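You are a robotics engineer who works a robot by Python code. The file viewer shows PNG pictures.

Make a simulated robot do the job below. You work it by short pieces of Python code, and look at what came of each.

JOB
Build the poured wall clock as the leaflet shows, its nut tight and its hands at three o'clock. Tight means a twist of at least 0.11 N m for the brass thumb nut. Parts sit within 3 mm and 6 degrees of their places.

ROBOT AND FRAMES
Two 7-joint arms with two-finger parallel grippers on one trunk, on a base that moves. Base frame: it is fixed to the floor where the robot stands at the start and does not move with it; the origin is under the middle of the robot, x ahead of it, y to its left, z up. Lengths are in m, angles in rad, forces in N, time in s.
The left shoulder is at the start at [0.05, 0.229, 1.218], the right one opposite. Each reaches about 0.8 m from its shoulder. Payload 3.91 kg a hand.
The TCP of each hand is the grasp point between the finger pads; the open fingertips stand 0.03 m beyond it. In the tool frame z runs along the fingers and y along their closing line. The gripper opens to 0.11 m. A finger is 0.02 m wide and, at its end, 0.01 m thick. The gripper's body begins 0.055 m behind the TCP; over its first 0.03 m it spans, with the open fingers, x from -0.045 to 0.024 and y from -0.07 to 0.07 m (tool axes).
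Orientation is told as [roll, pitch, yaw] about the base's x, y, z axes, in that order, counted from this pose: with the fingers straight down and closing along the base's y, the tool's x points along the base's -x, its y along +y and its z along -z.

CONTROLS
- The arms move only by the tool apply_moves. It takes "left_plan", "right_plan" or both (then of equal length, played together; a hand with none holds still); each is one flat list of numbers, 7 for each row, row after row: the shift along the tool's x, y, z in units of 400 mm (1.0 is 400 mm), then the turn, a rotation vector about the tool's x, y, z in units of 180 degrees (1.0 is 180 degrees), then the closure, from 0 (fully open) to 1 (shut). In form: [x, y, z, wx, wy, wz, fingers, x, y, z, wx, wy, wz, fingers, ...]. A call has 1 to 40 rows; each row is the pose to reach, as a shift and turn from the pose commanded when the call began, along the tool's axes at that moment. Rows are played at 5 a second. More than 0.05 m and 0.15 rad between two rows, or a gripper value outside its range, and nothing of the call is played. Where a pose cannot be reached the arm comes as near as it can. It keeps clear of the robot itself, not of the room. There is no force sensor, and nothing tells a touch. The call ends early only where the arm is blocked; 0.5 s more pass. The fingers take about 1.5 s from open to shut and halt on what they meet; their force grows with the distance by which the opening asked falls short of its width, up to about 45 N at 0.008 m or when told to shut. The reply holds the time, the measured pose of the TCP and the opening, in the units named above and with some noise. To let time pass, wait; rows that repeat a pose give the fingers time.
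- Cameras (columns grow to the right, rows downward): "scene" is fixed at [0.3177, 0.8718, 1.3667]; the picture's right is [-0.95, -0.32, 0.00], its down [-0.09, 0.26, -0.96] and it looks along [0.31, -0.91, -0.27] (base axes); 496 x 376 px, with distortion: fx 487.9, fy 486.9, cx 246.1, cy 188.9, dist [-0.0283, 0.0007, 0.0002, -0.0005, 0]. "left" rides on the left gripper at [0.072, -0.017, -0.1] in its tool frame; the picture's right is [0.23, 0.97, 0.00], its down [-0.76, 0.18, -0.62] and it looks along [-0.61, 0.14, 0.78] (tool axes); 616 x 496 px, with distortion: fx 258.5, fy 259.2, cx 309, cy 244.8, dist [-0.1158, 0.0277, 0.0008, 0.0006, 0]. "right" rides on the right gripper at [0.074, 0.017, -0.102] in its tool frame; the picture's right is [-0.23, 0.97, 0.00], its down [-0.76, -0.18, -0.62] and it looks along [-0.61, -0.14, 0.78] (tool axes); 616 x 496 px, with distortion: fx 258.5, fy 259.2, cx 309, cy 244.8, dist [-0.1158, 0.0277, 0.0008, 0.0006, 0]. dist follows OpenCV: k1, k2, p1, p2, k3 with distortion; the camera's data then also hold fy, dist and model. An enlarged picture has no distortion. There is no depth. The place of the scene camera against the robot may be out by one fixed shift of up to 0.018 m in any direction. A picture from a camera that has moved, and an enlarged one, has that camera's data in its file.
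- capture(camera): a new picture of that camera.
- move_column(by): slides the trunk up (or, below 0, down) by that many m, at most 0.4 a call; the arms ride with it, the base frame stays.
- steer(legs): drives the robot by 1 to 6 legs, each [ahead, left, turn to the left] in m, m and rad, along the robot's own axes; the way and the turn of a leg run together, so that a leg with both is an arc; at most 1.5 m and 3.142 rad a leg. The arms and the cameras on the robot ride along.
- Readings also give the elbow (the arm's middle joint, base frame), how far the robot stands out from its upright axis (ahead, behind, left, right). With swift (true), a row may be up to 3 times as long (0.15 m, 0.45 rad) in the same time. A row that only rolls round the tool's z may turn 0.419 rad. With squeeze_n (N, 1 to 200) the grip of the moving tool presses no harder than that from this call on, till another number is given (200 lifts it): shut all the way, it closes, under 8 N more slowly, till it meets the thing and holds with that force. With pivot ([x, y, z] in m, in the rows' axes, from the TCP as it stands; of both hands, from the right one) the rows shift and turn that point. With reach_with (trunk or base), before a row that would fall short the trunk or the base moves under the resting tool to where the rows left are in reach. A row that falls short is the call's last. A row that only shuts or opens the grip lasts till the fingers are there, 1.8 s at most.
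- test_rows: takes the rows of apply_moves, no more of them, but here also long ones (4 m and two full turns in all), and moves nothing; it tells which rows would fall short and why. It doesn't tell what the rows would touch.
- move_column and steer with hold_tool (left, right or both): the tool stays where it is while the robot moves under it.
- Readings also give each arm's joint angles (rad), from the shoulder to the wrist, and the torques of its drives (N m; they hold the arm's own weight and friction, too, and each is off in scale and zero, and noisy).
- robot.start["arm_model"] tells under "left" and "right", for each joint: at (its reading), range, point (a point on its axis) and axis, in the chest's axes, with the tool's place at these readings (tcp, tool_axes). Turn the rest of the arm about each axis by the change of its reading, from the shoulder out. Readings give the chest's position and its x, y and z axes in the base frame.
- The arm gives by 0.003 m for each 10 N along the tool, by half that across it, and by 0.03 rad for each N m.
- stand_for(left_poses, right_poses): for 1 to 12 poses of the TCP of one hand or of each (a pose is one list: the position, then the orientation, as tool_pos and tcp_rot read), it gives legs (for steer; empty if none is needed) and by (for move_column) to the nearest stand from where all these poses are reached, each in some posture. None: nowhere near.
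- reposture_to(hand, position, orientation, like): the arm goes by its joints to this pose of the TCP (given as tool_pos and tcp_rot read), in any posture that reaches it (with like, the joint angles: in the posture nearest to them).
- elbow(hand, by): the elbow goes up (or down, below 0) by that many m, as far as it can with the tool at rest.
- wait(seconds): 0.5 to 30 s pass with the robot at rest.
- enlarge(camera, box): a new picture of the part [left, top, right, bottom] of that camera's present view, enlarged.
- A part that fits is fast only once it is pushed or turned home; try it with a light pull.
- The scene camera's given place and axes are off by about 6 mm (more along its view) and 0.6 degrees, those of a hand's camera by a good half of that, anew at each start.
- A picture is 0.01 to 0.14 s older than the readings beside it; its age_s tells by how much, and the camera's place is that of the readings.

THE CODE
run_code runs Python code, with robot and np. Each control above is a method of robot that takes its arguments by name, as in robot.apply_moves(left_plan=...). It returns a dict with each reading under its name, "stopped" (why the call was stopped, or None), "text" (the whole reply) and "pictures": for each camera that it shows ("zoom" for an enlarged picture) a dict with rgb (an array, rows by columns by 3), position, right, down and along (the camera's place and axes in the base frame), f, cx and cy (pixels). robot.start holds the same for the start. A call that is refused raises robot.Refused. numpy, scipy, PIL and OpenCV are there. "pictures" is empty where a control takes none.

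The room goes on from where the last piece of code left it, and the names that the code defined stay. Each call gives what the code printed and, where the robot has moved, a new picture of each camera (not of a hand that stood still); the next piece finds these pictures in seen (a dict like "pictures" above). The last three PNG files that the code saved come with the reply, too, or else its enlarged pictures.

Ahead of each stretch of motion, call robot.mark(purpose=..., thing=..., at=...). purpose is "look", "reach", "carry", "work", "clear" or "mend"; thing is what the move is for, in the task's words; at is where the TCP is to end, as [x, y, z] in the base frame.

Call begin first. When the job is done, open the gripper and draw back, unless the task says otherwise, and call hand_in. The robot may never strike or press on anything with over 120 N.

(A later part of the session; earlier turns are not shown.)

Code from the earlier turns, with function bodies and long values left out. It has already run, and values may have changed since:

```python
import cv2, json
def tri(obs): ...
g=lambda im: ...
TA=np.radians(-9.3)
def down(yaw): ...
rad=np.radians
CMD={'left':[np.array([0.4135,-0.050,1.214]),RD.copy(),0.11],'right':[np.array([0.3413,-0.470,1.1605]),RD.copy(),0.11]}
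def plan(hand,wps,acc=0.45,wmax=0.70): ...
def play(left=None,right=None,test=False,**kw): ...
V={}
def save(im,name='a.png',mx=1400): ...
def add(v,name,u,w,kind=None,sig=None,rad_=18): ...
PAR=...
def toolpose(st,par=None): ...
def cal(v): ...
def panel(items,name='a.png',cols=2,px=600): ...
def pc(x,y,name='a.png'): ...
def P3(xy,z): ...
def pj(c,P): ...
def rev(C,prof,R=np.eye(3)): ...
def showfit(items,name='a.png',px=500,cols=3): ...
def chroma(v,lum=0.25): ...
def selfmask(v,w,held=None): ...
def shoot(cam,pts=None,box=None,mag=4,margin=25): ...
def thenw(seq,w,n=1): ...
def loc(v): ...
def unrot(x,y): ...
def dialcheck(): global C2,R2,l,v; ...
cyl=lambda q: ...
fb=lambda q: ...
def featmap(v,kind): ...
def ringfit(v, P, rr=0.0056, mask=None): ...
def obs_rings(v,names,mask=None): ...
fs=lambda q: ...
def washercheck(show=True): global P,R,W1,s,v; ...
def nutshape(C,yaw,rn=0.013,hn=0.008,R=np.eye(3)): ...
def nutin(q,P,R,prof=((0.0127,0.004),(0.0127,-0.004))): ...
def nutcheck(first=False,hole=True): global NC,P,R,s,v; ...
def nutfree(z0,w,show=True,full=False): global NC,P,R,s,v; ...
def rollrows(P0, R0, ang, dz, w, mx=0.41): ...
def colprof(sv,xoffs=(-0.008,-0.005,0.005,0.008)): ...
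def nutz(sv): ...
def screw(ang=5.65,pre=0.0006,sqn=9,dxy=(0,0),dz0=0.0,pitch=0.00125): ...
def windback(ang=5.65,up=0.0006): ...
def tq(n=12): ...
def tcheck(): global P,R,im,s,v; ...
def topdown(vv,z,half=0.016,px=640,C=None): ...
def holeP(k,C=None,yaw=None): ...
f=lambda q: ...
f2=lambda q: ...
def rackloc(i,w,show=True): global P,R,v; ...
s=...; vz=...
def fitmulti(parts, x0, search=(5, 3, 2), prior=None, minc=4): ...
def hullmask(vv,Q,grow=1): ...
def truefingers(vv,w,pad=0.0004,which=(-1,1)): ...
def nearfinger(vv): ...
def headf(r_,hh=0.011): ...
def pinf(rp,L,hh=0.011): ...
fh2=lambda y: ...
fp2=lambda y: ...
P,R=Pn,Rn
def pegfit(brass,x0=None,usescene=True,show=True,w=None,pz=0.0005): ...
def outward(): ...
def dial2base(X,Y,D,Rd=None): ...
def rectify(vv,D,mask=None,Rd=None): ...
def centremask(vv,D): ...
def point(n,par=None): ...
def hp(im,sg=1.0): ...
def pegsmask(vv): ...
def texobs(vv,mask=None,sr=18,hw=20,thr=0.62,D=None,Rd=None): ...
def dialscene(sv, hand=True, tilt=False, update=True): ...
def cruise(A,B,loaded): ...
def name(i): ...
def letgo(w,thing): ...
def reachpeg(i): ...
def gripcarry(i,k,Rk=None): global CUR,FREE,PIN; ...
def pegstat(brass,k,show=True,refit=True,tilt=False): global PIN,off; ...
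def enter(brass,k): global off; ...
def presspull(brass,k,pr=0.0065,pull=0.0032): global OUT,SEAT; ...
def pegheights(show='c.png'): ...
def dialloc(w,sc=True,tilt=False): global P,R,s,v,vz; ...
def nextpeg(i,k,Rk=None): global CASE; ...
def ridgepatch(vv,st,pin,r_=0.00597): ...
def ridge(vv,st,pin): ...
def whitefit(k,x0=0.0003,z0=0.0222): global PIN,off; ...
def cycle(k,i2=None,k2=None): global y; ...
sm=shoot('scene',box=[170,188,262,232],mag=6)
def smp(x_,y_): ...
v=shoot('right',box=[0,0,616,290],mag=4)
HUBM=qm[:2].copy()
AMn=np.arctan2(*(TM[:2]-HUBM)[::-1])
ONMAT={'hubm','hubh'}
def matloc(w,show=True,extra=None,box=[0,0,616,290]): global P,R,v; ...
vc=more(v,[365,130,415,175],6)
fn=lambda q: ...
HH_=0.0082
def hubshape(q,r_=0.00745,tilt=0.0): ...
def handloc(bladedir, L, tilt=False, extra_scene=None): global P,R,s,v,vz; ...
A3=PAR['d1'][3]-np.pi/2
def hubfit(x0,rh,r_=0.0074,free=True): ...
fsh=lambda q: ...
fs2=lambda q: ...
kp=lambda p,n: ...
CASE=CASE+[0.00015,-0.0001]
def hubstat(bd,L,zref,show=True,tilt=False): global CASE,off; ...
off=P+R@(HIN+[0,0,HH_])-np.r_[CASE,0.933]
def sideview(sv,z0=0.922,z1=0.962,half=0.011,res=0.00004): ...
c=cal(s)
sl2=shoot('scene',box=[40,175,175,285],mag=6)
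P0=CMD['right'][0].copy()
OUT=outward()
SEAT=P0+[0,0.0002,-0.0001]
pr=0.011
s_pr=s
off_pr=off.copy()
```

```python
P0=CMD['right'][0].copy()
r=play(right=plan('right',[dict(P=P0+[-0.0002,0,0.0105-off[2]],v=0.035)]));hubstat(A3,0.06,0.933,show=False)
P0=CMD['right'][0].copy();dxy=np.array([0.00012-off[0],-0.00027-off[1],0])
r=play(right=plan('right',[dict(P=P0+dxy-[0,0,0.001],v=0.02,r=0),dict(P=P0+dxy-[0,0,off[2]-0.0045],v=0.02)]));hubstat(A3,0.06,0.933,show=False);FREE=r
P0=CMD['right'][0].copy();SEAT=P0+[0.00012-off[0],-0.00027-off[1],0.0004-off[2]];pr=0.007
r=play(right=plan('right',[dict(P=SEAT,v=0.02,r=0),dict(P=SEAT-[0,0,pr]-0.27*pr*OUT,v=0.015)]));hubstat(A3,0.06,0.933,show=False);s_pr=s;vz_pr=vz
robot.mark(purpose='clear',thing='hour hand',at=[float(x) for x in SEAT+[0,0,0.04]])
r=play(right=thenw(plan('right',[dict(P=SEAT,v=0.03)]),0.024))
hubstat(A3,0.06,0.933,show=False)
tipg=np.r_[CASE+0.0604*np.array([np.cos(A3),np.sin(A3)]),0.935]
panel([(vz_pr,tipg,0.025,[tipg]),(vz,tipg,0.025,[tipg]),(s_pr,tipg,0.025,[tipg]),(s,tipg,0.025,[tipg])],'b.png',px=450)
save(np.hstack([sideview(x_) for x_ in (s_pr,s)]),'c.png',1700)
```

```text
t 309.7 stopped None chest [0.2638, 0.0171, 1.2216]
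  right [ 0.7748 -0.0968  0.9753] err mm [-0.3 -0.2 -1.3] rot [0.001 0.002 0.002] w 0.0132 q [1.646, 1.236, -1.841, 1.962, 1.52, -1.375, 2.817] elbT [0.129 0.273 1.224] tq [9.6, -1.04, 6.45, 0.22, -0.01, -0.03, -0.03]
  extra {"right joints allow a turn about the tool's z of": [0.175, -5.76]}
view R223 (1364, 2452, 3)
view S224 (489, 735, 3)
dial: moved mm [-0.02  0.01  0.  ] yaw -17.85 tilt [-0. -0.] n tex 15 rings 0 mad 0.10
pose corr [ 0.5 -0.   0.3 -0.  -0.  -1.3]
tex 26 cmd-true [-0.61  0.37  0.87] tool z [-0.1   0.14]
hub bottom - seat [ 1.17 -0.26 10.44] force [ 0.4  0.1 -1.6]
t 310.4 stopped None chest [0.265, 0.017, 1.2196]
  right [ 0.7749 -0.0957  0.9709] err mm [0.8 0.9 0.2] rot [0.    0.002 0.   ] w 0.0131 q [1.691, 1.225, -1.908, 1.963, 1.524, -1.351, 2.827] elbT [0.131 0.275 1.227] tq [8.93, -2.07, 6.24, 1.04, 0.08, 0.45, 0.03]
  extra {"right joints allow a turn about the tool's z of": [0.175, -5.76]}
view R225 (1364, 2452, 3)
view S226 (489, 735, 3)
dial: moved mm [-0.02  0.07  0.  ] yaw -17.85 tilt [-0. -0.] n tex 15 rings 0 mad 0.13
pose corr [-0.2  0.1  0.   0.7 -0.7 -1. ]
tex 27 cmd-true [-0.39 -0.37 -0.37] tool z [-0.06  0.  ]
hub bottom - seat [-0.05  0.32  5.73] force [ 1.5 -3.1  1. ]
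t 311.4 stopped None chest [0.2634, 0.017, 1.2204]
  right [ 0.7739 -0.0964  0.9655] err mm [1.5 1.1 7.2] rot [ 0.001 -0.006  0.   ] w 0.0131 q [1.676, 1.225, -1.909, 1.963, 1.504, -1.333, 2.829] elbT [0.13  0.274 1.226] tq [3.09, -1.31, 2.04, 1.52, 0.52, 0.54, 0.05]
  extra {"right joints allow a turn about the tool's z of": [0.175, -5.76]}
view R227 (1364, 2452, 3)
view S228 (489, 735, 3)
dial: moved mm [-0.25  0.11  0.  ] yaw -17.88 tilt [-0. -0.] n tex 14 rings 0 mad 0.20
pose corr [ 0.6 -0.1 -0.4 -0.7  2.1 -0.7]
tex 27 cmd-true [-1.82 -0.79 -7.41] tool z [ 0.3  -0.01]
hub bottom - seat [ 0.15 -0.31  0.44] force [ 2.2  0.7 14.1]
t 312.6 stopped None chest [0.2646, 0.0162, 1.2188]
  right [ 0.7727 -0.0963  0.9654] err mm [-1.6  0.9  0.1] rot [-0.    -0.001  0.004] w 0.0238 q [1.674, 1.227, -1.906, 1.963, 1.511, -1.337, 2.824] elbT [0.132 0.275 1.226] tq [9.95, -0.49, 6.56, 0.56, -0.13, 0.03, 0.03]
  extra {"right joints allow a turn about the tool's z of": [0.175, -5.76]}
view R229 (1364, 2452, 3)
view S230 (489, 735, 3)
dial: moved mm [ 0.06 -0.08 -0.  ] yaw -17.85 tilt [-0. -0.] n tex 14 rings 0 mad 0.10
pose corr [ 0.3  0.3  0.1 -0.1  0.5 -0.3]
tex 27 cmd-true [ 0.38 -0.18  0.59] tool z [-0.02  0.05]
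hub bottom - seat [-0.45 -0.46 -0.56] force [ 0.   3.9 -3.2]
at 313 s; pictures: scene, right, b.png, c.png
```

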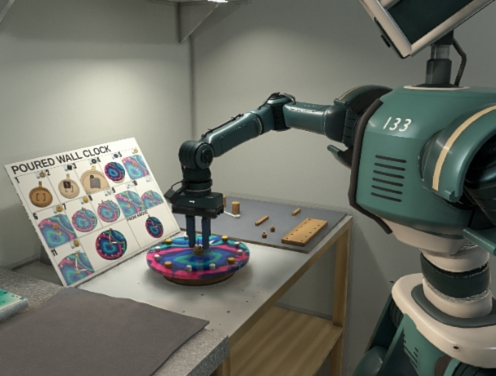

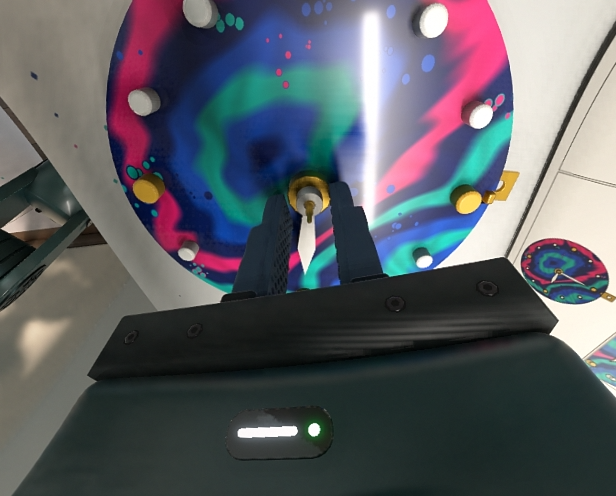

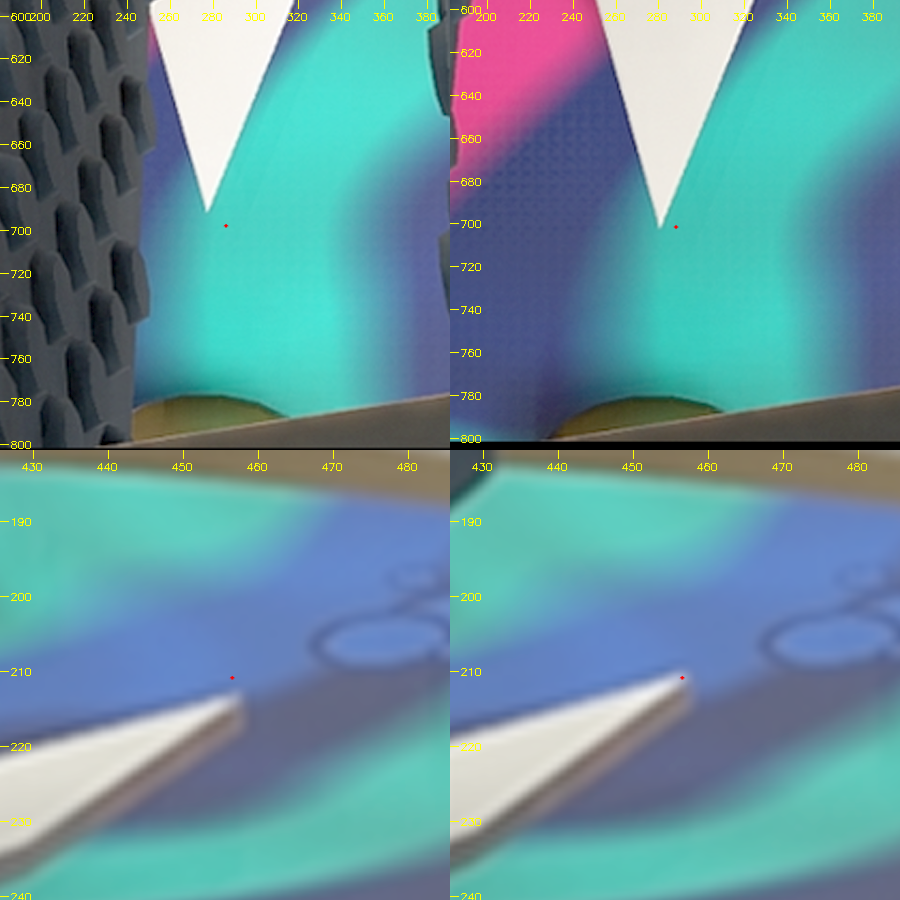

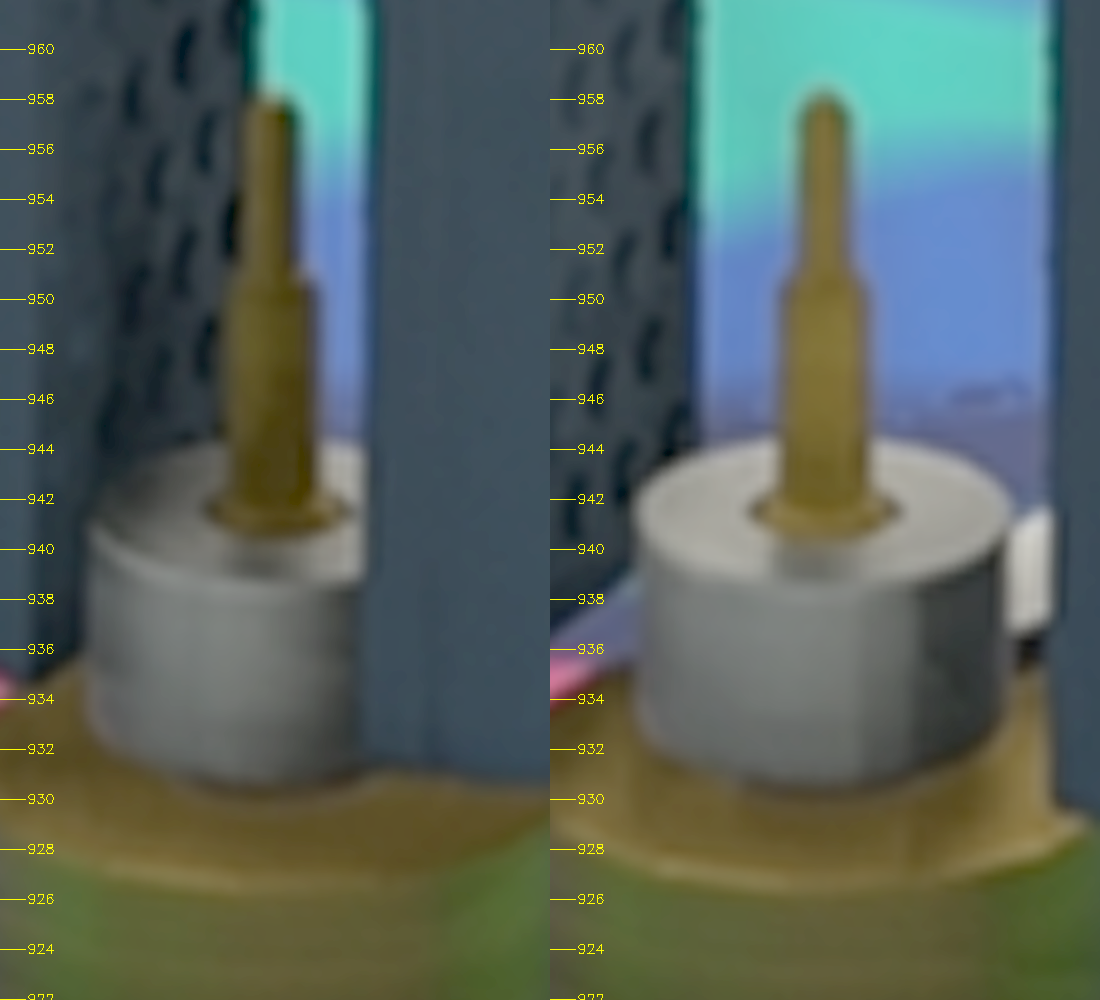

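```python
tp=tri([pc(660,229,'b.png'),pc(686,675,'b.png')]);print('hour tip',tp,'dir err deg',np.degrees(np.arctan2(*(tp[0][:2]-CASE)[::-1])-(PAR['d1'][3]-np.pi/2)))
RM=down(AMn);GM=P3(HUBM,0.8966+0.0236);P0=CMD['right'][0].copy()
robot.mark(purpose='reach',thing='minute hand',at=[float(x) for x in GM])
sq=plan('right',[dict(P=P0+[0,0,0.03],v=0.12,r=0),dict(P=P3(P0[:2],1.012),r=0.017),dict(P=P3(GM[:2],0.98),R=RM,w=0.026,r=0.03),dict(P=GM+[0,0,0.011],v=0.1)])
r=play(right=sq)
matloc(0.026);print('hub in tool',np.round(1000*R.T@(PAR['hubm']-P),2))
```

```text
hour tip (array([ 0.7554, -0.1506,  0.9355]), array([0.0001, 0.0001])) dir err deg -0.7191261616513462
t 315.7 stopped None chest [0.2648, 0.0185, 1.2165]
  right [ 0.8076 -0.4576  0.9316] err mm [-1.7  0.8  0.4] rot [-0.007  0.001  0.003] w 0.0259 q [1.684, 1.759, -1.972, 1.351, 1.609, -1.286, 0.677] elbT [0.015 0.159 1.203] tq [3.1, -1.14, 6.35, 0.07, -0.16, 0.02, 0.04]
  extra {"right joints allow a turn about the tool's z of": [2.269, -3.665]}
view R231 (1354, 2806, 3)
pose corr [ 0.3 -0.7  0.4 -0.1 -0.  -0. ]
['hubm'] [] cmd-true [1.62 0.2  0.22] rot [ 0.32 -0.08 -0.18]
hub in tool [-1.13  1.28 34.39]
at 316 s; pictures: scene, right, a.png
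```

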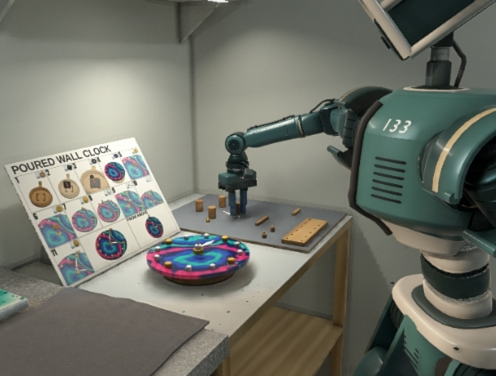

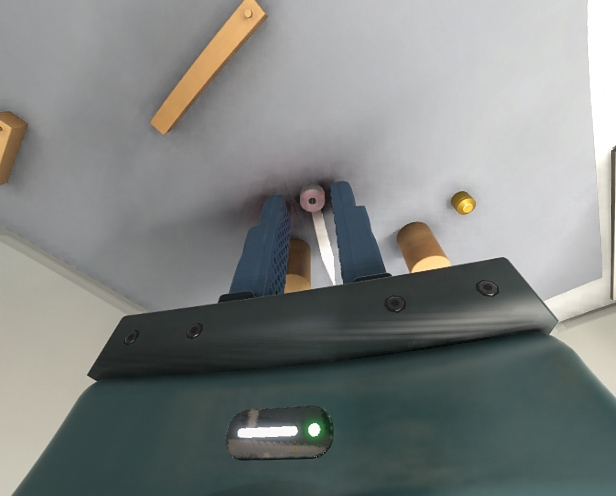

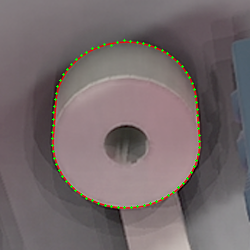

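```python
def capshape(C,Rc=np.eye(3),r_=0.006,h1=0.0087,r2=0.003,h2=0.0118): return rev(C,[(r_-0.0003,0),(r_,0.0003),(r_,h1),(r2,h2)],Rc)
fn=lambda q:capshape([q[0],q[1],0.8884],np.eye(3),q[2],q[3],q[4],q[5])
qc,E,sd,mad=fitmulti([(vc,fn,None,None),(V['R194'],fn,None,None),(sm,fn,None,None)],[0.8812,-0.3964,0.006,0.0087,0.003,0.0118],search=(3,2),prior=[.001,.001,.0002,.0005,.0003,.001]);print('cap',np.round(qc,4),mad)
PAR['cap']=np.r_[qc[:2],0.8884];it=[(vc,fn(qc),E[0]),(sm,fn(qc),E[2])]
f2=lambda q:fn(np.r_[q,qc[2:]]);q,E,sd,mad=fitmulti([(chroma(v),f2,None,None)],qc[:2],search=(12,6,3));q,E,sd,mad=fitmulti([(v,f2,None,None)],q,search=(3,2));print(q-qc[:2],mad)
showfit(it+[(v,f2(q),E[0])],'b.png',px=350)
add(v,'cap',*pj(cal(v),np.r_[q,0.8884])[0],sig=0.8);loc(v);P,R=toolpose(v['stop']);print('hub in tool',np.round(1000*R.T@(PAR['hubm']-P),2))
d_=R@(R.T@(PAR['hubm']-P)-[0,0,0.0239]);P0=CMD['right'][0].copy()
r=play(right=plan('right',[dict(P=P0+d_,w=0.022,v=0.04)]))
matloc(0.022);f2=lambda q:fn(np.r_[q,qc[2:]]);q,E,sd,mad=fitmulti([(chroma(v),f2,None,None)],qc[:2],search=(12,6,3));q,E,sd,mad=fitmulti([(v,f2,None,None)],q,search=(3,2))
add(v,'cap',*pj(cal(v),np.r_[q,0.8884])[0],sig=0.8);loc(v);P,R=toolpose(v['stop']);print('hub in tool',np.round(1000*R.T@(PAR['hubm']-P),2),mad)
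```

```text
cap [ 0.8812 -0.3965  0.006   0.0086  0.003   0.0112] 0.18480272274709364
[-0.0002  0.    ] 0.4031963550767159
pose corr [ 0.3 -0.7  0.5  0.1 -0.3 -0.4]
hub in tool [-1.16  1.27 34.52]
t 316.7 stopped None chest [0.2646, 0.0185, 1.2165]
  right [ 0.8099 -0.4577  0.9228] err mm [-1.1  0.4  2.2] rot [-0.007  0.001  0.003] w 0.0218 q [1.672, 1.738, -1.998, 1.332, 1.628, -1.248, 0.674] elbT [0.021 0.161 1.206] tq [2.94, -1.12, 6.23, 0.08, -0.08, -0.03, 0.02]
  extra {"right joints allow a turn about the tool's z of": [2.269, -3.665]}
view R232 (1354, 2806, 3)
pose corr [-0.2 -0.5  0.2 -0.   0.   0. ]
['hubm'] [] cmd-true [ 1.26 -0.42 -1.59] rot [ 0.32 -0.02 -0.19]
pose corr [ 0.1 -0.8 -0.5 -0.1 -0.  -0.3]
hub in tool [ 0.39 -0.6  24.92] 0.2798994979239069
at 317 s; pictures: scene, right, b.png, a.png
```

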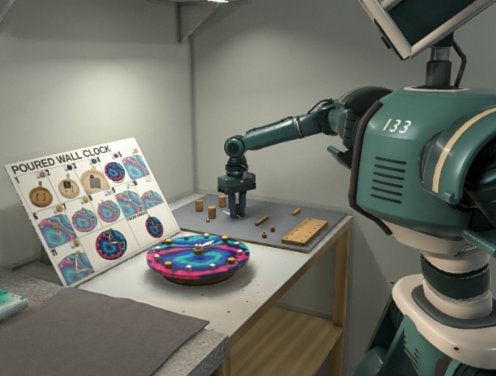

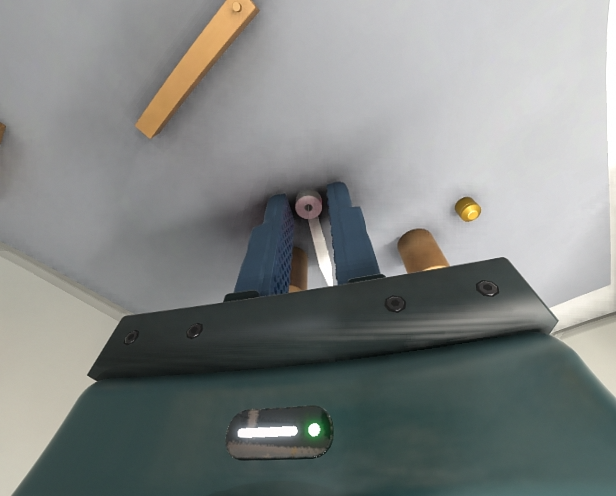

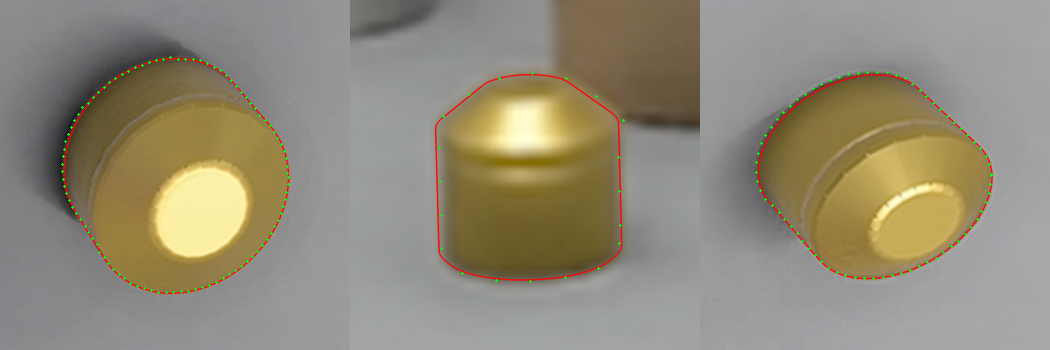

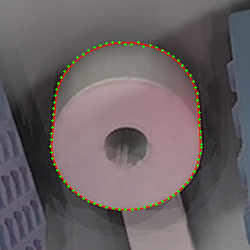

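```python
d_=R.T@(PAR['hubm']-P)-[0.0003,0,0.0238];Pg=CMD['right'][0]+R@d_;Rtrue=R.copy()
r=play(right=[(Pg,RM,0.019),(Pg,RM,0.0)],squeeze_n=200)
assert 0.012<r['right_grip_width']<0.0155
A12=PAR['d1'][3];RMP=down(A12);tgt=P3(CASE,0.9955)
robot.mark(purpose='carry',thing='minute hand',at=[float(x) for x in P3(CASE,0.974)])
sq=plan('right',[dict(P=Pg+[0,0,0.042],v=0.1,r=0),dict(P=P3(Pg[:2],1.005),r=0.035),dict(P=P3(tgt[:2],1.01),R=RMP,r=0.012),dict(P=tgt,v=0.06)])
r=play(right=sq);ONMAT.discard('hubm');FREE=r
_pm0=globals().get('_pm0',pegsmask);BLADES=[(-np.pi/2,0.0604,0.935)]
def pegsmask(vv):
    mk=_pm0(vv)
    for a,L,z in BLADES:
        u_=np.array([np.cos(PAR['d1'][3]+a),np.sin(PAR['d1'][3]+a),0]);n_=np.array([-u_[1],u_[0],0]);C=np.r_[PAR['d1'][:2],z]
        mk|=hullmask(vv,np.array([C+u_*x_+n_*b_+[0,0,dz] for x_ in(0,L+0.002) for b_ in(-.007,.007) for dz in(0,-.002)]),1)
    return mk
handloc(A12,0.086);HIN=hubfit([0.0003,0,0.024],0.0022,0.00755)
hb=P+R@HIN;tipg=hb+0.086*np.array([np.cos(A12),np.sin(A12),0])-[0,0,0.0066]
panel([(vz,hb,0.05),(s,tipg,0.025,[tipg]),(s,hb-[0,0,0.012],0.05)],'b.png',cols=3,px=500)
print('hub bottom - shaft tip',1000*(P+R@(HIN+[0,0,HH_])-np.r_[CASE,0.958]))
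```

```text
t 317.4 stopped None chest [0.2646, 0.0185, 1.2165]
  right [ 0.811  -0.4588  0.921 ] err mm [ 0.4 -0.3  1.5] rot [-0.005  0.003  0.001] w 0.0136 q [1.67, 1.737, -2.002, 1.326, 1.632, -1.244, 0.668] elbT [0.021 0.161 1.206] tq [3.2, -1.91, 6.02, -0.09, -0.08, 0.02, 0.01]
  extra {"right joints allow a turn about the tool's z of": [2.269, -3.665]}
t 320.7 stopped None chest [0.2658, 0.0183, 1.2194]
  right [ 0.7729 -0.0917  0.9946] err mm [-1.6  2.1 -0.9] rot [-0.002  0.004 -0.001] w 0.0136 q [1.716, 1.227, -1.855, 1.977, 1.559, -1.419, 1.531] elbT [0.13  0.273 1.231] tq [9.23, -0.73, 6.22, 0.45, -0.15, 0.09, 0.04]
  extra {"right joints allow a turn about the tool's z of": [1.396, -4.538]}
view R233 (1364, 2452, 3)
view S234 (489, 735, 3)
dial: moved mm [-0.01 -0.01 -0.  ] yaw -17.86 tilt [-0. -0.] n tex 17 rings 0 mad 0.09
pose corr [-0.  -0.5  0.5  0.1 -0.8 -1.7]
tex 20 cmd-true [ 1.45 -1.61  0.7 ] tool z [-0.14 -0.12]
hub top in tool [ 0.41  0.04 24.16  7.56  2.26] mad 0.26 [247, 96, 31]
hub bottom - shaft tip [-1.9052  1.6994  4.4444]
at 321 s; pictures: scene, right, a.png, b.png
```

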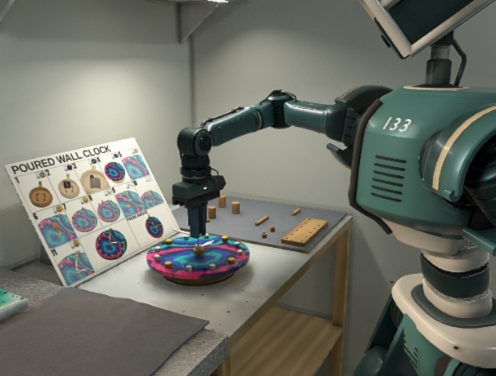

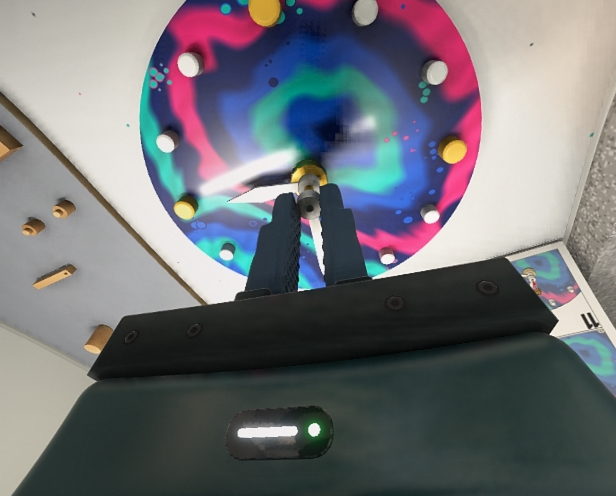

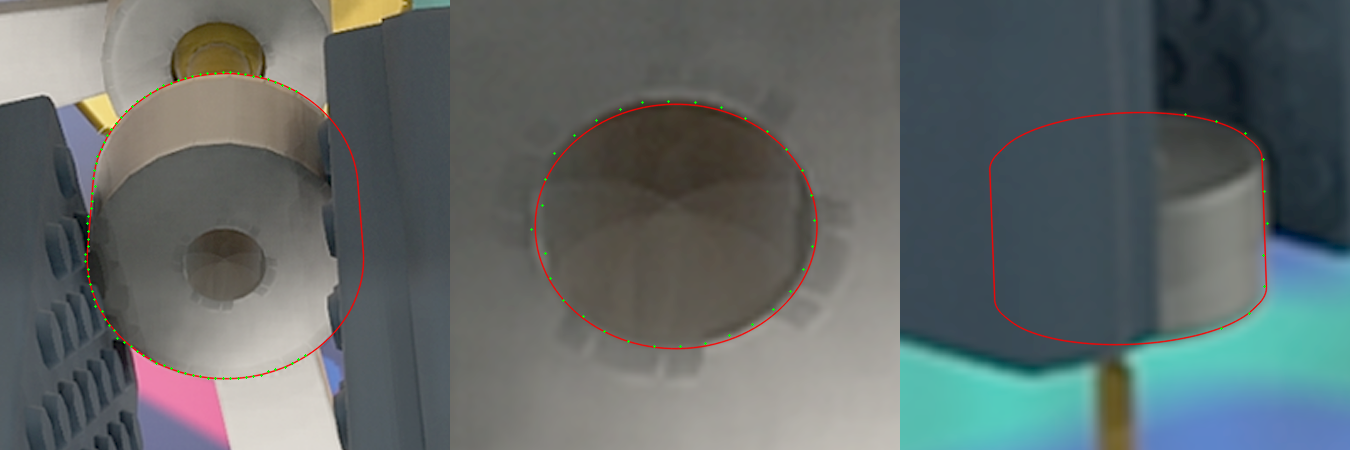

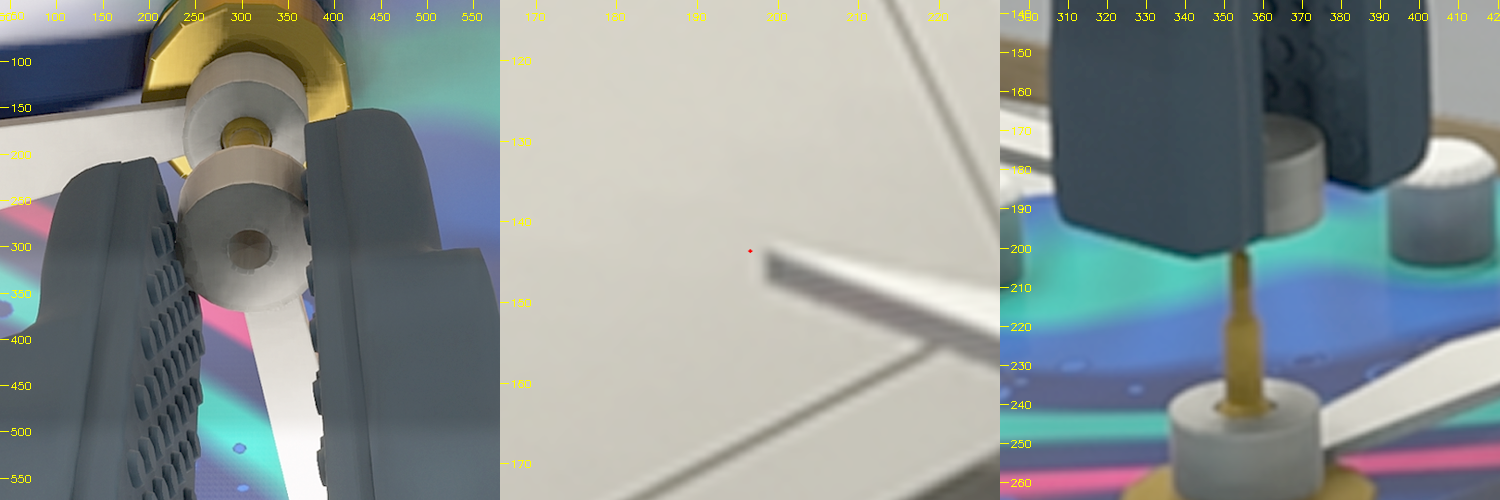

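```python
ZM=0.9422;AIM=np.array([0.0001,-0.00015])
def stepto(gap,v_=0.025,lead=0.001):
    P0=CMD['right'][0].copy();dxy=np.r_[AIM-off[:2],0];dz=off[2]-gap
    return play(right=plan('right',[dict(P=P0+dxy-[0,0,min(lead,dz)],v=v_,r=0)]+([dict(P=P0+dxy-[0,0,dz],v=v_)] if dz>lead else [])))
off=P+R@(HIN+[0,0,HH_])-np.r_[CASE,ZM]
stepto(0.9597-ZM,lead=0.01);hubstat(A12,0.086,ZM,show=False)
assert np.hypot(*(off[:2]-AIM))<0.002
r=stepto(0.9528-ZM);hubstat(A12,0.086,ZM);FREE=r
```

```text
t 321.1 stopped None chest [0.2659, 0.0182, 1.2194]
  right [ 0.7771 -0.0946  0.9929] err mm [0.6 1.  0.1] rot [-0.004  0.002 -0.005] w 0.0136 q [1.712, 1.229, -1.857, 1.967, 1.557, -1.414, 1.52] elbT [0.13  0.272 1.23 ] tq [9.21, -0.78, 6.28, 0.35, -0.13, 0.07, -0.03]
  extra {"right joints allow a turn about the tool's z of": [1.396, -4.538]}
view R235 (1364, 2452, 3)
view S236 (489, 735, 3)
dial: moved mm [0.01 0.01 0.  ] yaw -17.86 tilt [-0. -0.] n tex 16 rings 0 mad 0.09
pose corr [-0.8 -0.2 -0.4  0.2 -0.8 -0.6]
tex 19 cmd-true [ 0.69 -1.38 -0.01] tool z [-0.12 -0.14]
hub bottom - seat [ 0.87 -0.38 18.21] force [-0.4  0.1 -0.2]
t 322.0 stopped None chest [0.2658, 0.0184, 1.2194]
  right [ 0.7756 -0.0945  0.9849] err mm [-0.1  0.9 -0.2] rot [-0.004  0.002 -0.005] w 0.0136 q [1.695, 1.23, -1.862, 1.967, 1.543, -1.396, 1.52] elbT [0.13  0.273 1.228] tq [8.96, -1.39, 6.09, 0.49, -0.17, 0.03, 0.04]
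  extra {"right joints allow a turn about the tool's z of": [1.396, -4.538]}
view R237 (1364, 2452, 3)
view S238 (489, 735, 3)
dial: moved mm [ 0.   -0.01 -0.  ] yaw -17.86 tilt [-0. -0.] n tex 16 rings 0 mad 0.12
pose corr [-0.  -0.7 -0.2  0.3 -0.6 -0.6]
tex 19 cmd-true [ 0.54 -0.34  0.05] tool z [-0.06 -0.15]
hub bottom - seat [ 0.28 -1.19 10.54] force [-0.2 -1.1  0.6]
at 322 s; pictures: scene, right, a.png, b.png
```

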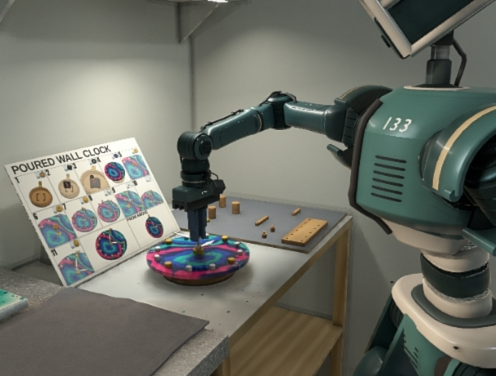

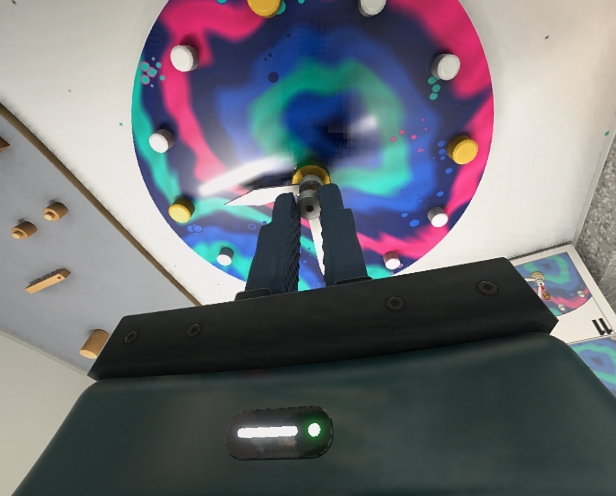

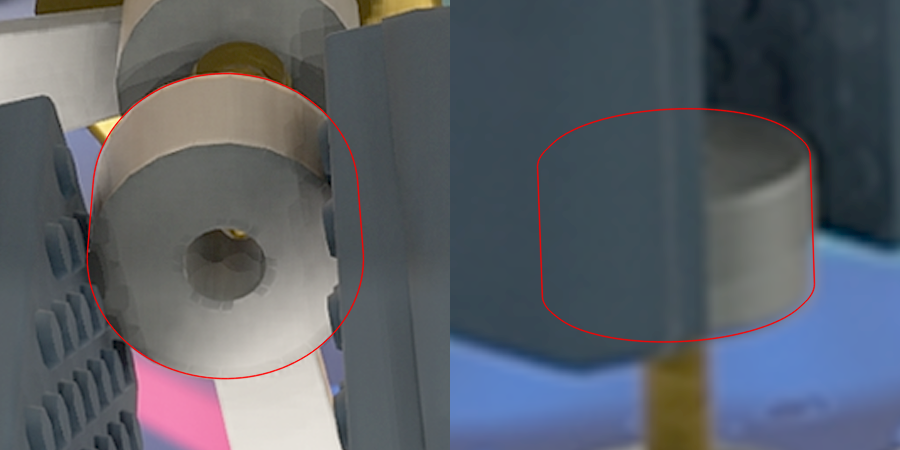

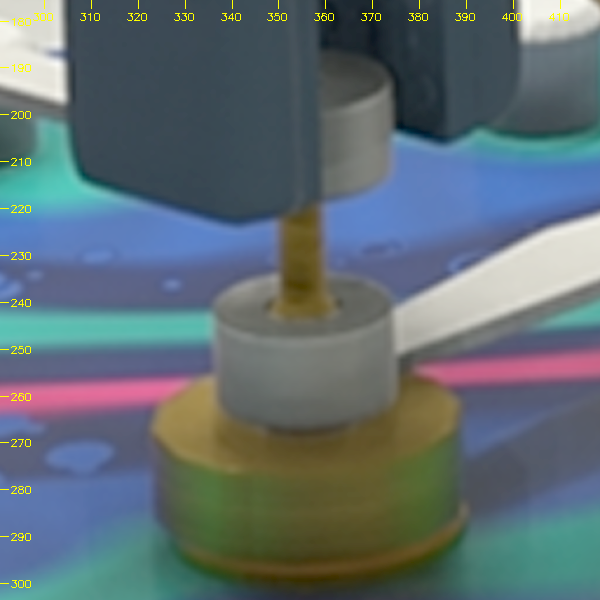

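```python
robot.mark(purpose='work',thing='minute hand',at=[float(x) for x in P3(CASE,0.9746)])
AIM=np.array([0.0001,-0.0003])
r=stepto(0.005,v_=0.015,lead=0.0008);hubstat(A12,0.086,ZM)
```

```text
t 322.7 stopped None chest [0.2658, 0.0185, 1.2194]
  right [ 0.7759 -0.0947  0.978 ] err mm [ 0.4 -0.2 -1.6] rot [-0.002  0.004 -0.001] w 0.0136 q [1.681, 1.225, -1.868, 1.96, 1.536, -1.382, 1.52] elbT [0.132 0.273 1.226] tq [9.53, -0.5, 6.2, -0.13, -0.41, -0.12, -0.02]
  extra {"right joints allow a turn about the tool's z of": [1.396, -4.538]}
view R239 (1364, 2452, 3)
view S240 (489, 735, 3)
dial: moved mm [ 0.04 -0.05 -0.  ] yaw -17.85 tilt [ 0. -0.] n tex 15 rings 0 mad 0.08
pose corr [-0.3 -0.2  0.4 -0.1 -1.1 -0.9]
tex 19 cmd-true [ 0.   -0.14  0.42] tool z [-0.21 -0.13]
hub bottom - seat [ 0.51 -0.45  4.64] force [-1.2  2.2 -1. ]
at 323 s; pictures: scene, right, a.png, b.png
```

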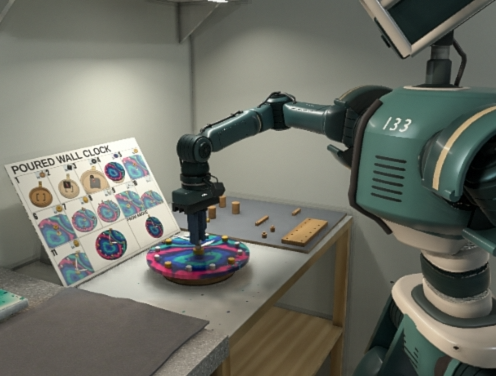

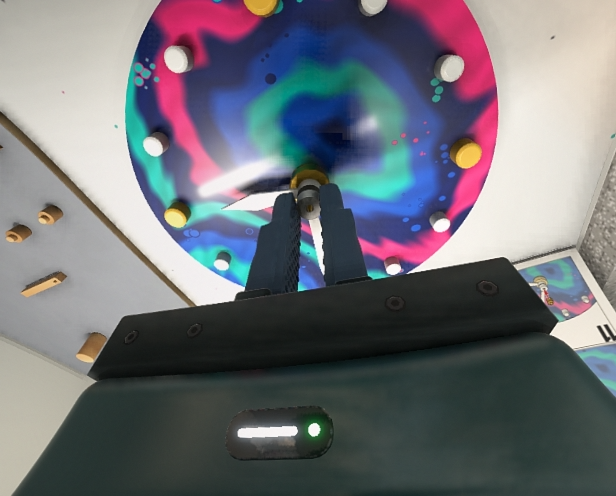

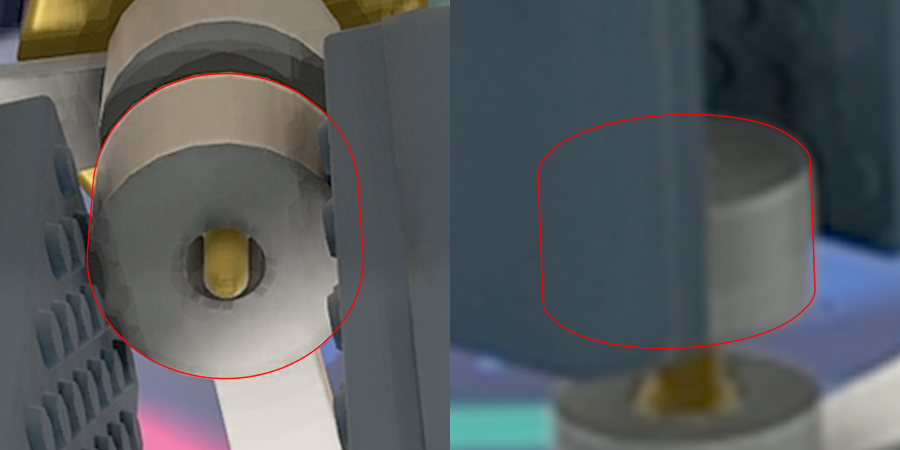

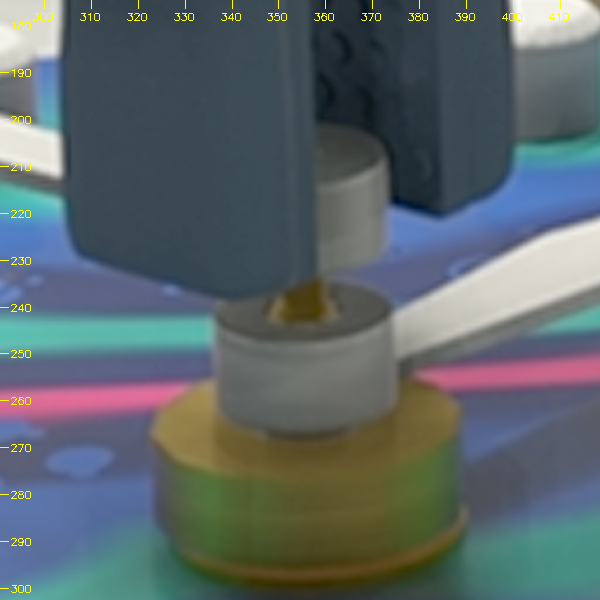

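```python
P0=CMD['right'][0].copy();OUT=outward();SEAT=P0+np.r_[AIM-off[:2],-off[2]];SEAT[2]=P[2]-off[2];pr=0.007
r=play(right=plan('right',[dict(P=SEAT,v=0.02,r=0),dict(P=SEAT-[0,0,pr]-0.27*pr*OUT,v=0.015)]));hubstat(A12,0.086,ZM,show=False);s_pr=s;off_pr=off.copy();zs_=P[2]
r=play(right=plan('right',[dict(P=P3(SEAT[:2],zs_+0.0008),v=0.025)]));hubstat(A12,0.086,ZM);print('rise mm',round(1000*(off[2]-off_pr[2]),2))
tipg=np.r_[CASE+0.086*np.array([np.cos(A12),np.sin(A12)]),ZM+0.0016]
panel([(s_pr,tipg,0.025,[tipg]),(s,tipg,0.025,[tipg])],'c.png',px=450)
```

```text
t 323.6 stopped None chest [0.2637, 0.0177, 1.2198]
  right [ 0.7748 -0.0943  0.9745] err mm [1.5 0.4 6.9] rot [-0.001 -0.007 -0.004] w 0.0136 q [1.669, 1.225, -1.869, 1.967, 1.515, -1.367, 1.531] elbT [0.132 0.274 1.227] tq [2.76, -1.63, 1.64, 0.89, 0.41, 0.23, 0.0]
  extra {"right joints allow a turn about the tool's z of": [1.396, -4.538]}
view R241 (1364, 2452, 3)
view S242 (489, 735, 3)
dial: moved mm [-0.32 -0.03  0.  ] yaw -17.86 tilt [-0. -0.] n tex 15 rings 0 mad 0.23
pose corr [-0.4 -0.5  0.2 -0.4  0.7 -0.8]
tex 19 cmd-true [-1.14 -0.65 -7.28] tool z [ 0.4  -0.07]
hub bottom - seat [ 0.04 -0.06  0.27] force [ 1.3 -1.2 15.6]
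t 324.3 stopped None chest [0.2647, 0.0167, 1.2197]
  right [ 0.7753 -0.0932  0.974 ] err mm [ 0.2  1.2 -1.6] rot [-0.004  0.005 -0.001] w 0.0136 q [1.669, 1.223, -1.864, 1.958, 1.527, -1.375, 1.522] elbT [0.13  0.275 1.226] tq [9.95, -0.71, 6.85, -0.46, -0.45, -0.07, -0.04]
  extra {"right joints allow a turn about the tool's z of": [1.396, -4.538]}
view R243 (1364, 2452, 3)
view S244 (489, 735, 3)
dial: moved mm [ 0.53 -0.54 -0.  ] yaw -17.80 tilt [0. 0.] n tex 15 rings 0 mad 0.11
pose corr [ 0.1 -0.7 -0.1 -0.3 -1.2 -1.4]
tex 19 cmd-true [-0.16  0.2   0.81] tool z [-0.16 -0.16]
hub bottom - seat [ 0.08 -0.07  0.26] force [-2.4  1.7 -2.4]
rise mm -0.01
at 324 s; pictures: scene, right, a.png, b.png, c.png
```

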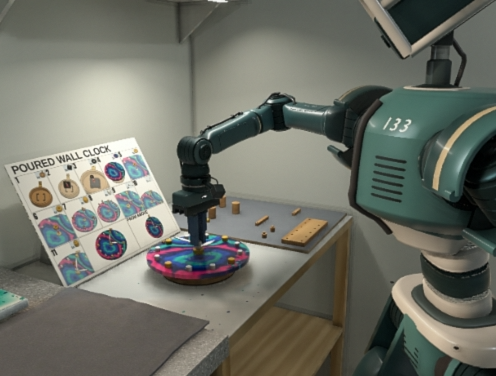

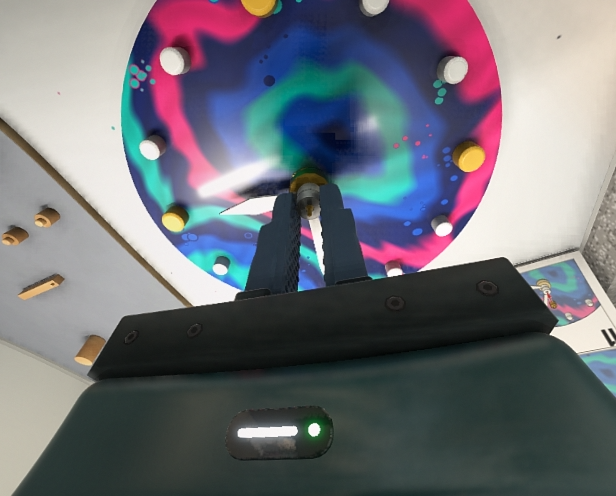

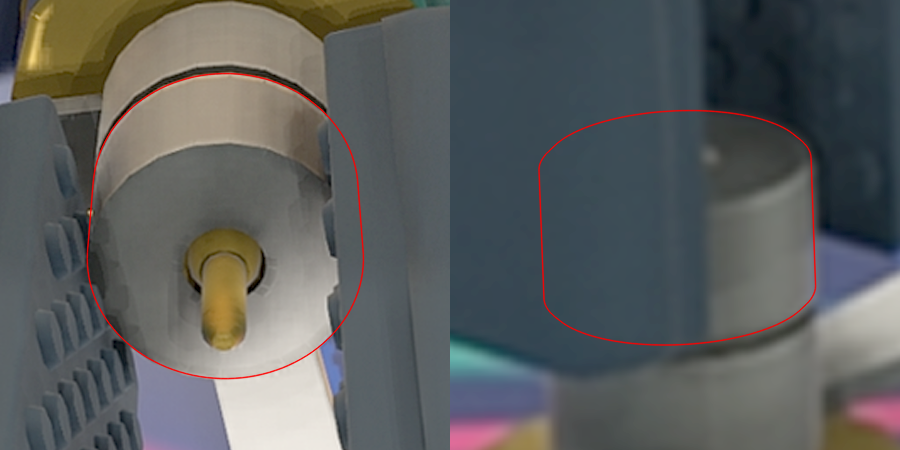

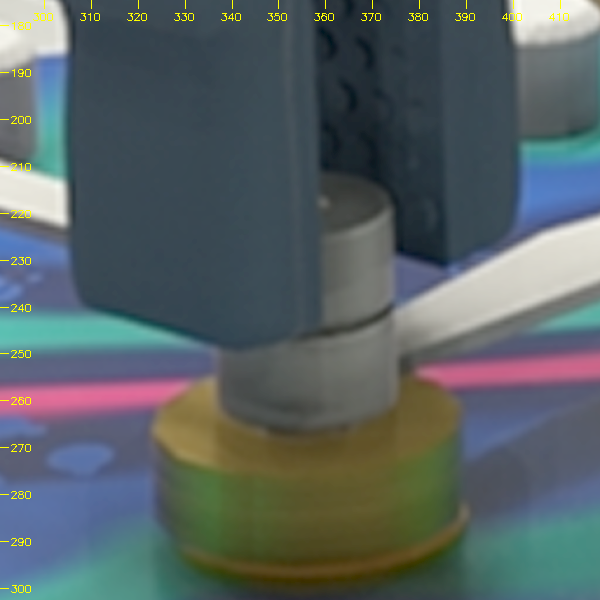

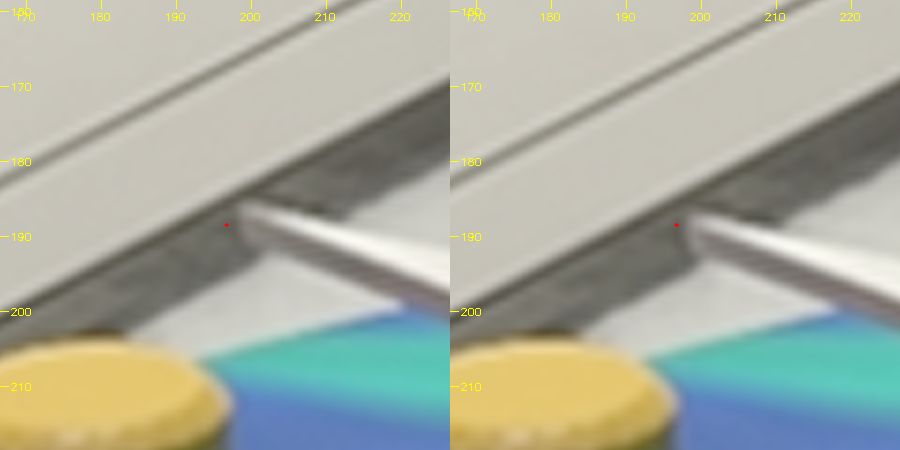

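```python
robot.mark(purpose='clear',thing='minute hand',at=[float(x) for x in CMD['right'][0]+[0,0,0.03]])
Pn=CMD['right'][0]-[0,0,0.0004];r=play(right=[(Pn,RMP,0.0),(Pn,RMP,0.023)])
BLADES.append((0.0,0.086,0.944));handloc(A12,0.086)
A12=PAR['d1'][3];tipg=np.r_[CASE+0.086*np.array([np.cos(A12),np.sin(A12)]),ZM+0.0018]
panel([(s,tipg,0.025,[tipg]),(vz,np.r_[CASE,0.95],0.04)],'c.png',px=450)
```

```text
t 325.0 stopped None chest [0.2648, 0.0166, 1.22]
  right [ 0.7767 -0.0946  0.9755] err mm [ 1.6 -0.2  0.3] rot [-0.003  0.002 -0.004] w 0.0224 q [1.667, 1.223, -1.864, 1.957, 1.527, -1.375, 1.52] elbT [0.131 0.273 1.225] tq [9.81, -1.24, 6.53, 0.21, -0.01, -0.03, -0.03]
  extra {"right joints allow a turn about the tool's z of": [1.396, -4.538]}
view R245 (1364, 2452, 3)
view S246 (489, 735, 3)
dial: moved mm [ 0.2  -0.12  0.  ] yaw -17.82 tilt [-0. -0.] n tex 13 rings 0 mad 0.08
pose corr [ 0.3  0.2 -0.4  0.2 -1.1 -1. ]
tex 19 cmd-true [-0.95  0.44  0.07] tool z [-0.13 -0.15]
at 325 s; pictures: scene, right, c.png
```

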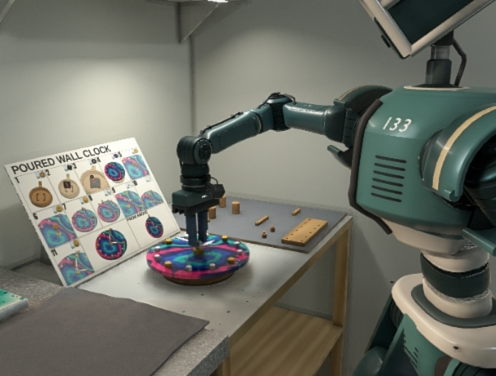

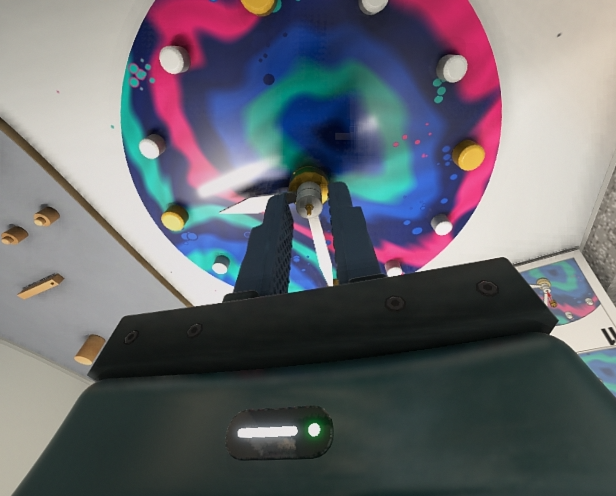

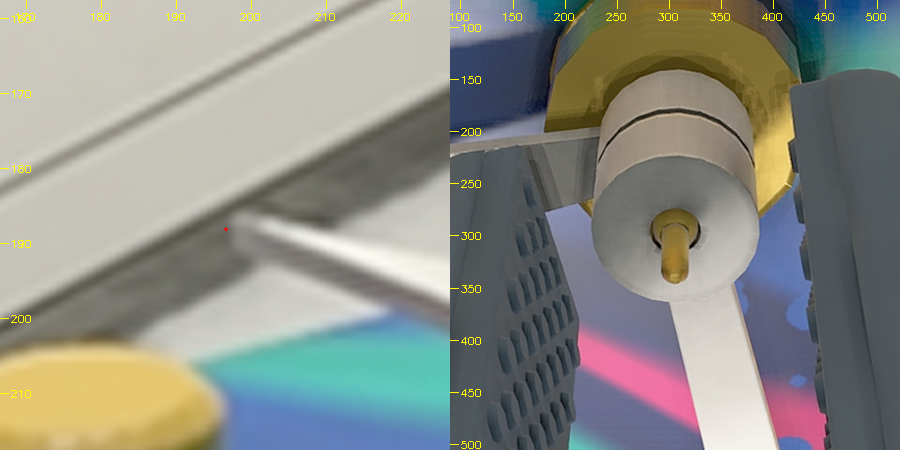

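```python
RC=down(TA+rad(-56));GC=P3(PAR['cap'][:2],0.9199);P0=CMD['right'][0].copy()
print('post in tool',np.round(1000*RC.T@(PAR['po0']-GC),1))
robot.mark(purpose='reach',thing='brass cap',at=[float(x) for x in GC])
sq=plan('right',[dict(P=P0+[0,0,0.02],v=0.12,r=0),dict(P=P3(P0[:2],1.012),r=0.017),dict(P=P3(GC[:2],0.98),R=RC,w=0.024,r=0.03),dict(P=GC+[0,0,0.003],v=0.1)])
r=play(right=sq)
def caploc(w):
    global P,R
    matloc(w,show=False);fn=lambda q:capshape([q[0],q[1],0.8884],np.eye(3),*qc[2:]);mk=selfmask(v,w)
    q,E,sd,mad=fitmulti([(chroma(v),fn,mk,None)],qc[:2],search=(16,8,3));q,E,sd,mad=fitmulti([(v,fn,mk,None)],q,search=(3,2))
    showfit([(v,fn(q),E[0])],'b.png',px=350);add(v,'cap',*pj(cal(v),np.r_[q,0.8884])[0],sig=0.5);loc(v);P,R=toolpose(v['stop'])
    print('cap bottom in tool',np.round(1000*R.T@(PAR['cap']-P),2),mad)
caploc(0.024)
s=shoot('scene',box=[140,205,260,285],mag=6);save(g(cv2.resize(s['rgb'],None,fx=1.8,fy=1.8,interpolation=cv2.INTER_CUBIC)),'a.png')
```

```text
post in tool [-35.2 -14.1  -3.6]
t 328.1 stopped None chest [0.2637, 0.0183, 1.2206]
  right [ 0.8807 -0.3963  0.9238] err mm [-0.5  0.2  0.9] rot [-0.002  0.001  0.001] w 0.0224 q [1.581, 1.47, -1.962, 1.161, 1.728, -1.225, 1.272] elbT [0.085 0.215 1.215] tq [7.15, 0.11, 5.81, -0.49, -0.16, -0.02, 0.04]
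  extra {"right joints allow a turn about the tool's z of": [1.745, -4.189]}
view R247 (1354, 2806, 3)
Traceback (most recent call last):
  File "code152", line 22, in matloc
    sp=obs_auto(v,SPOTS,'spot',0.005,m);loc(v);P,R=toolpose(v['stop'])
                                        ~~~^^^
  File "code36", line 8, in loc
    def loc(v): BA(sp=0.0008,sr=0.0012,verbose=False,only=['e_'+v['stop']]);print('pose corr',np.round(1000*PAR['e_'+v['stop']],1))
                ~~^^^^^^^^^^^^^^^^^^^^^^^^^^^^^^^^^^^^^^^^^^^^^^^^^^^^^^^^^
  File "code22", line 91, in BA
    s=least_squares(res,np.concatenate([PAR[k] for k in keys]),x_scale=0.001,loss='soft_l1',f_scale=2.5,max_nfev=40)
  File "code22", line 81, in res
    p=unpack(x);cp=[campose(s,p) for s in sts];O=np.array([c[0] for c in cp])[si];R=np.array([c[1] for c in cp])[si]
                                                 ~~~~~~~~~~~~~~~~~~~~~~~~~~~~^^^^
IndexError: arrays used as indices must be of integer (or boolean) type
at 328 s; pictures: scene, right, 2304_zoom.png, 2305_zoom.png, 2306_zoom.png
```

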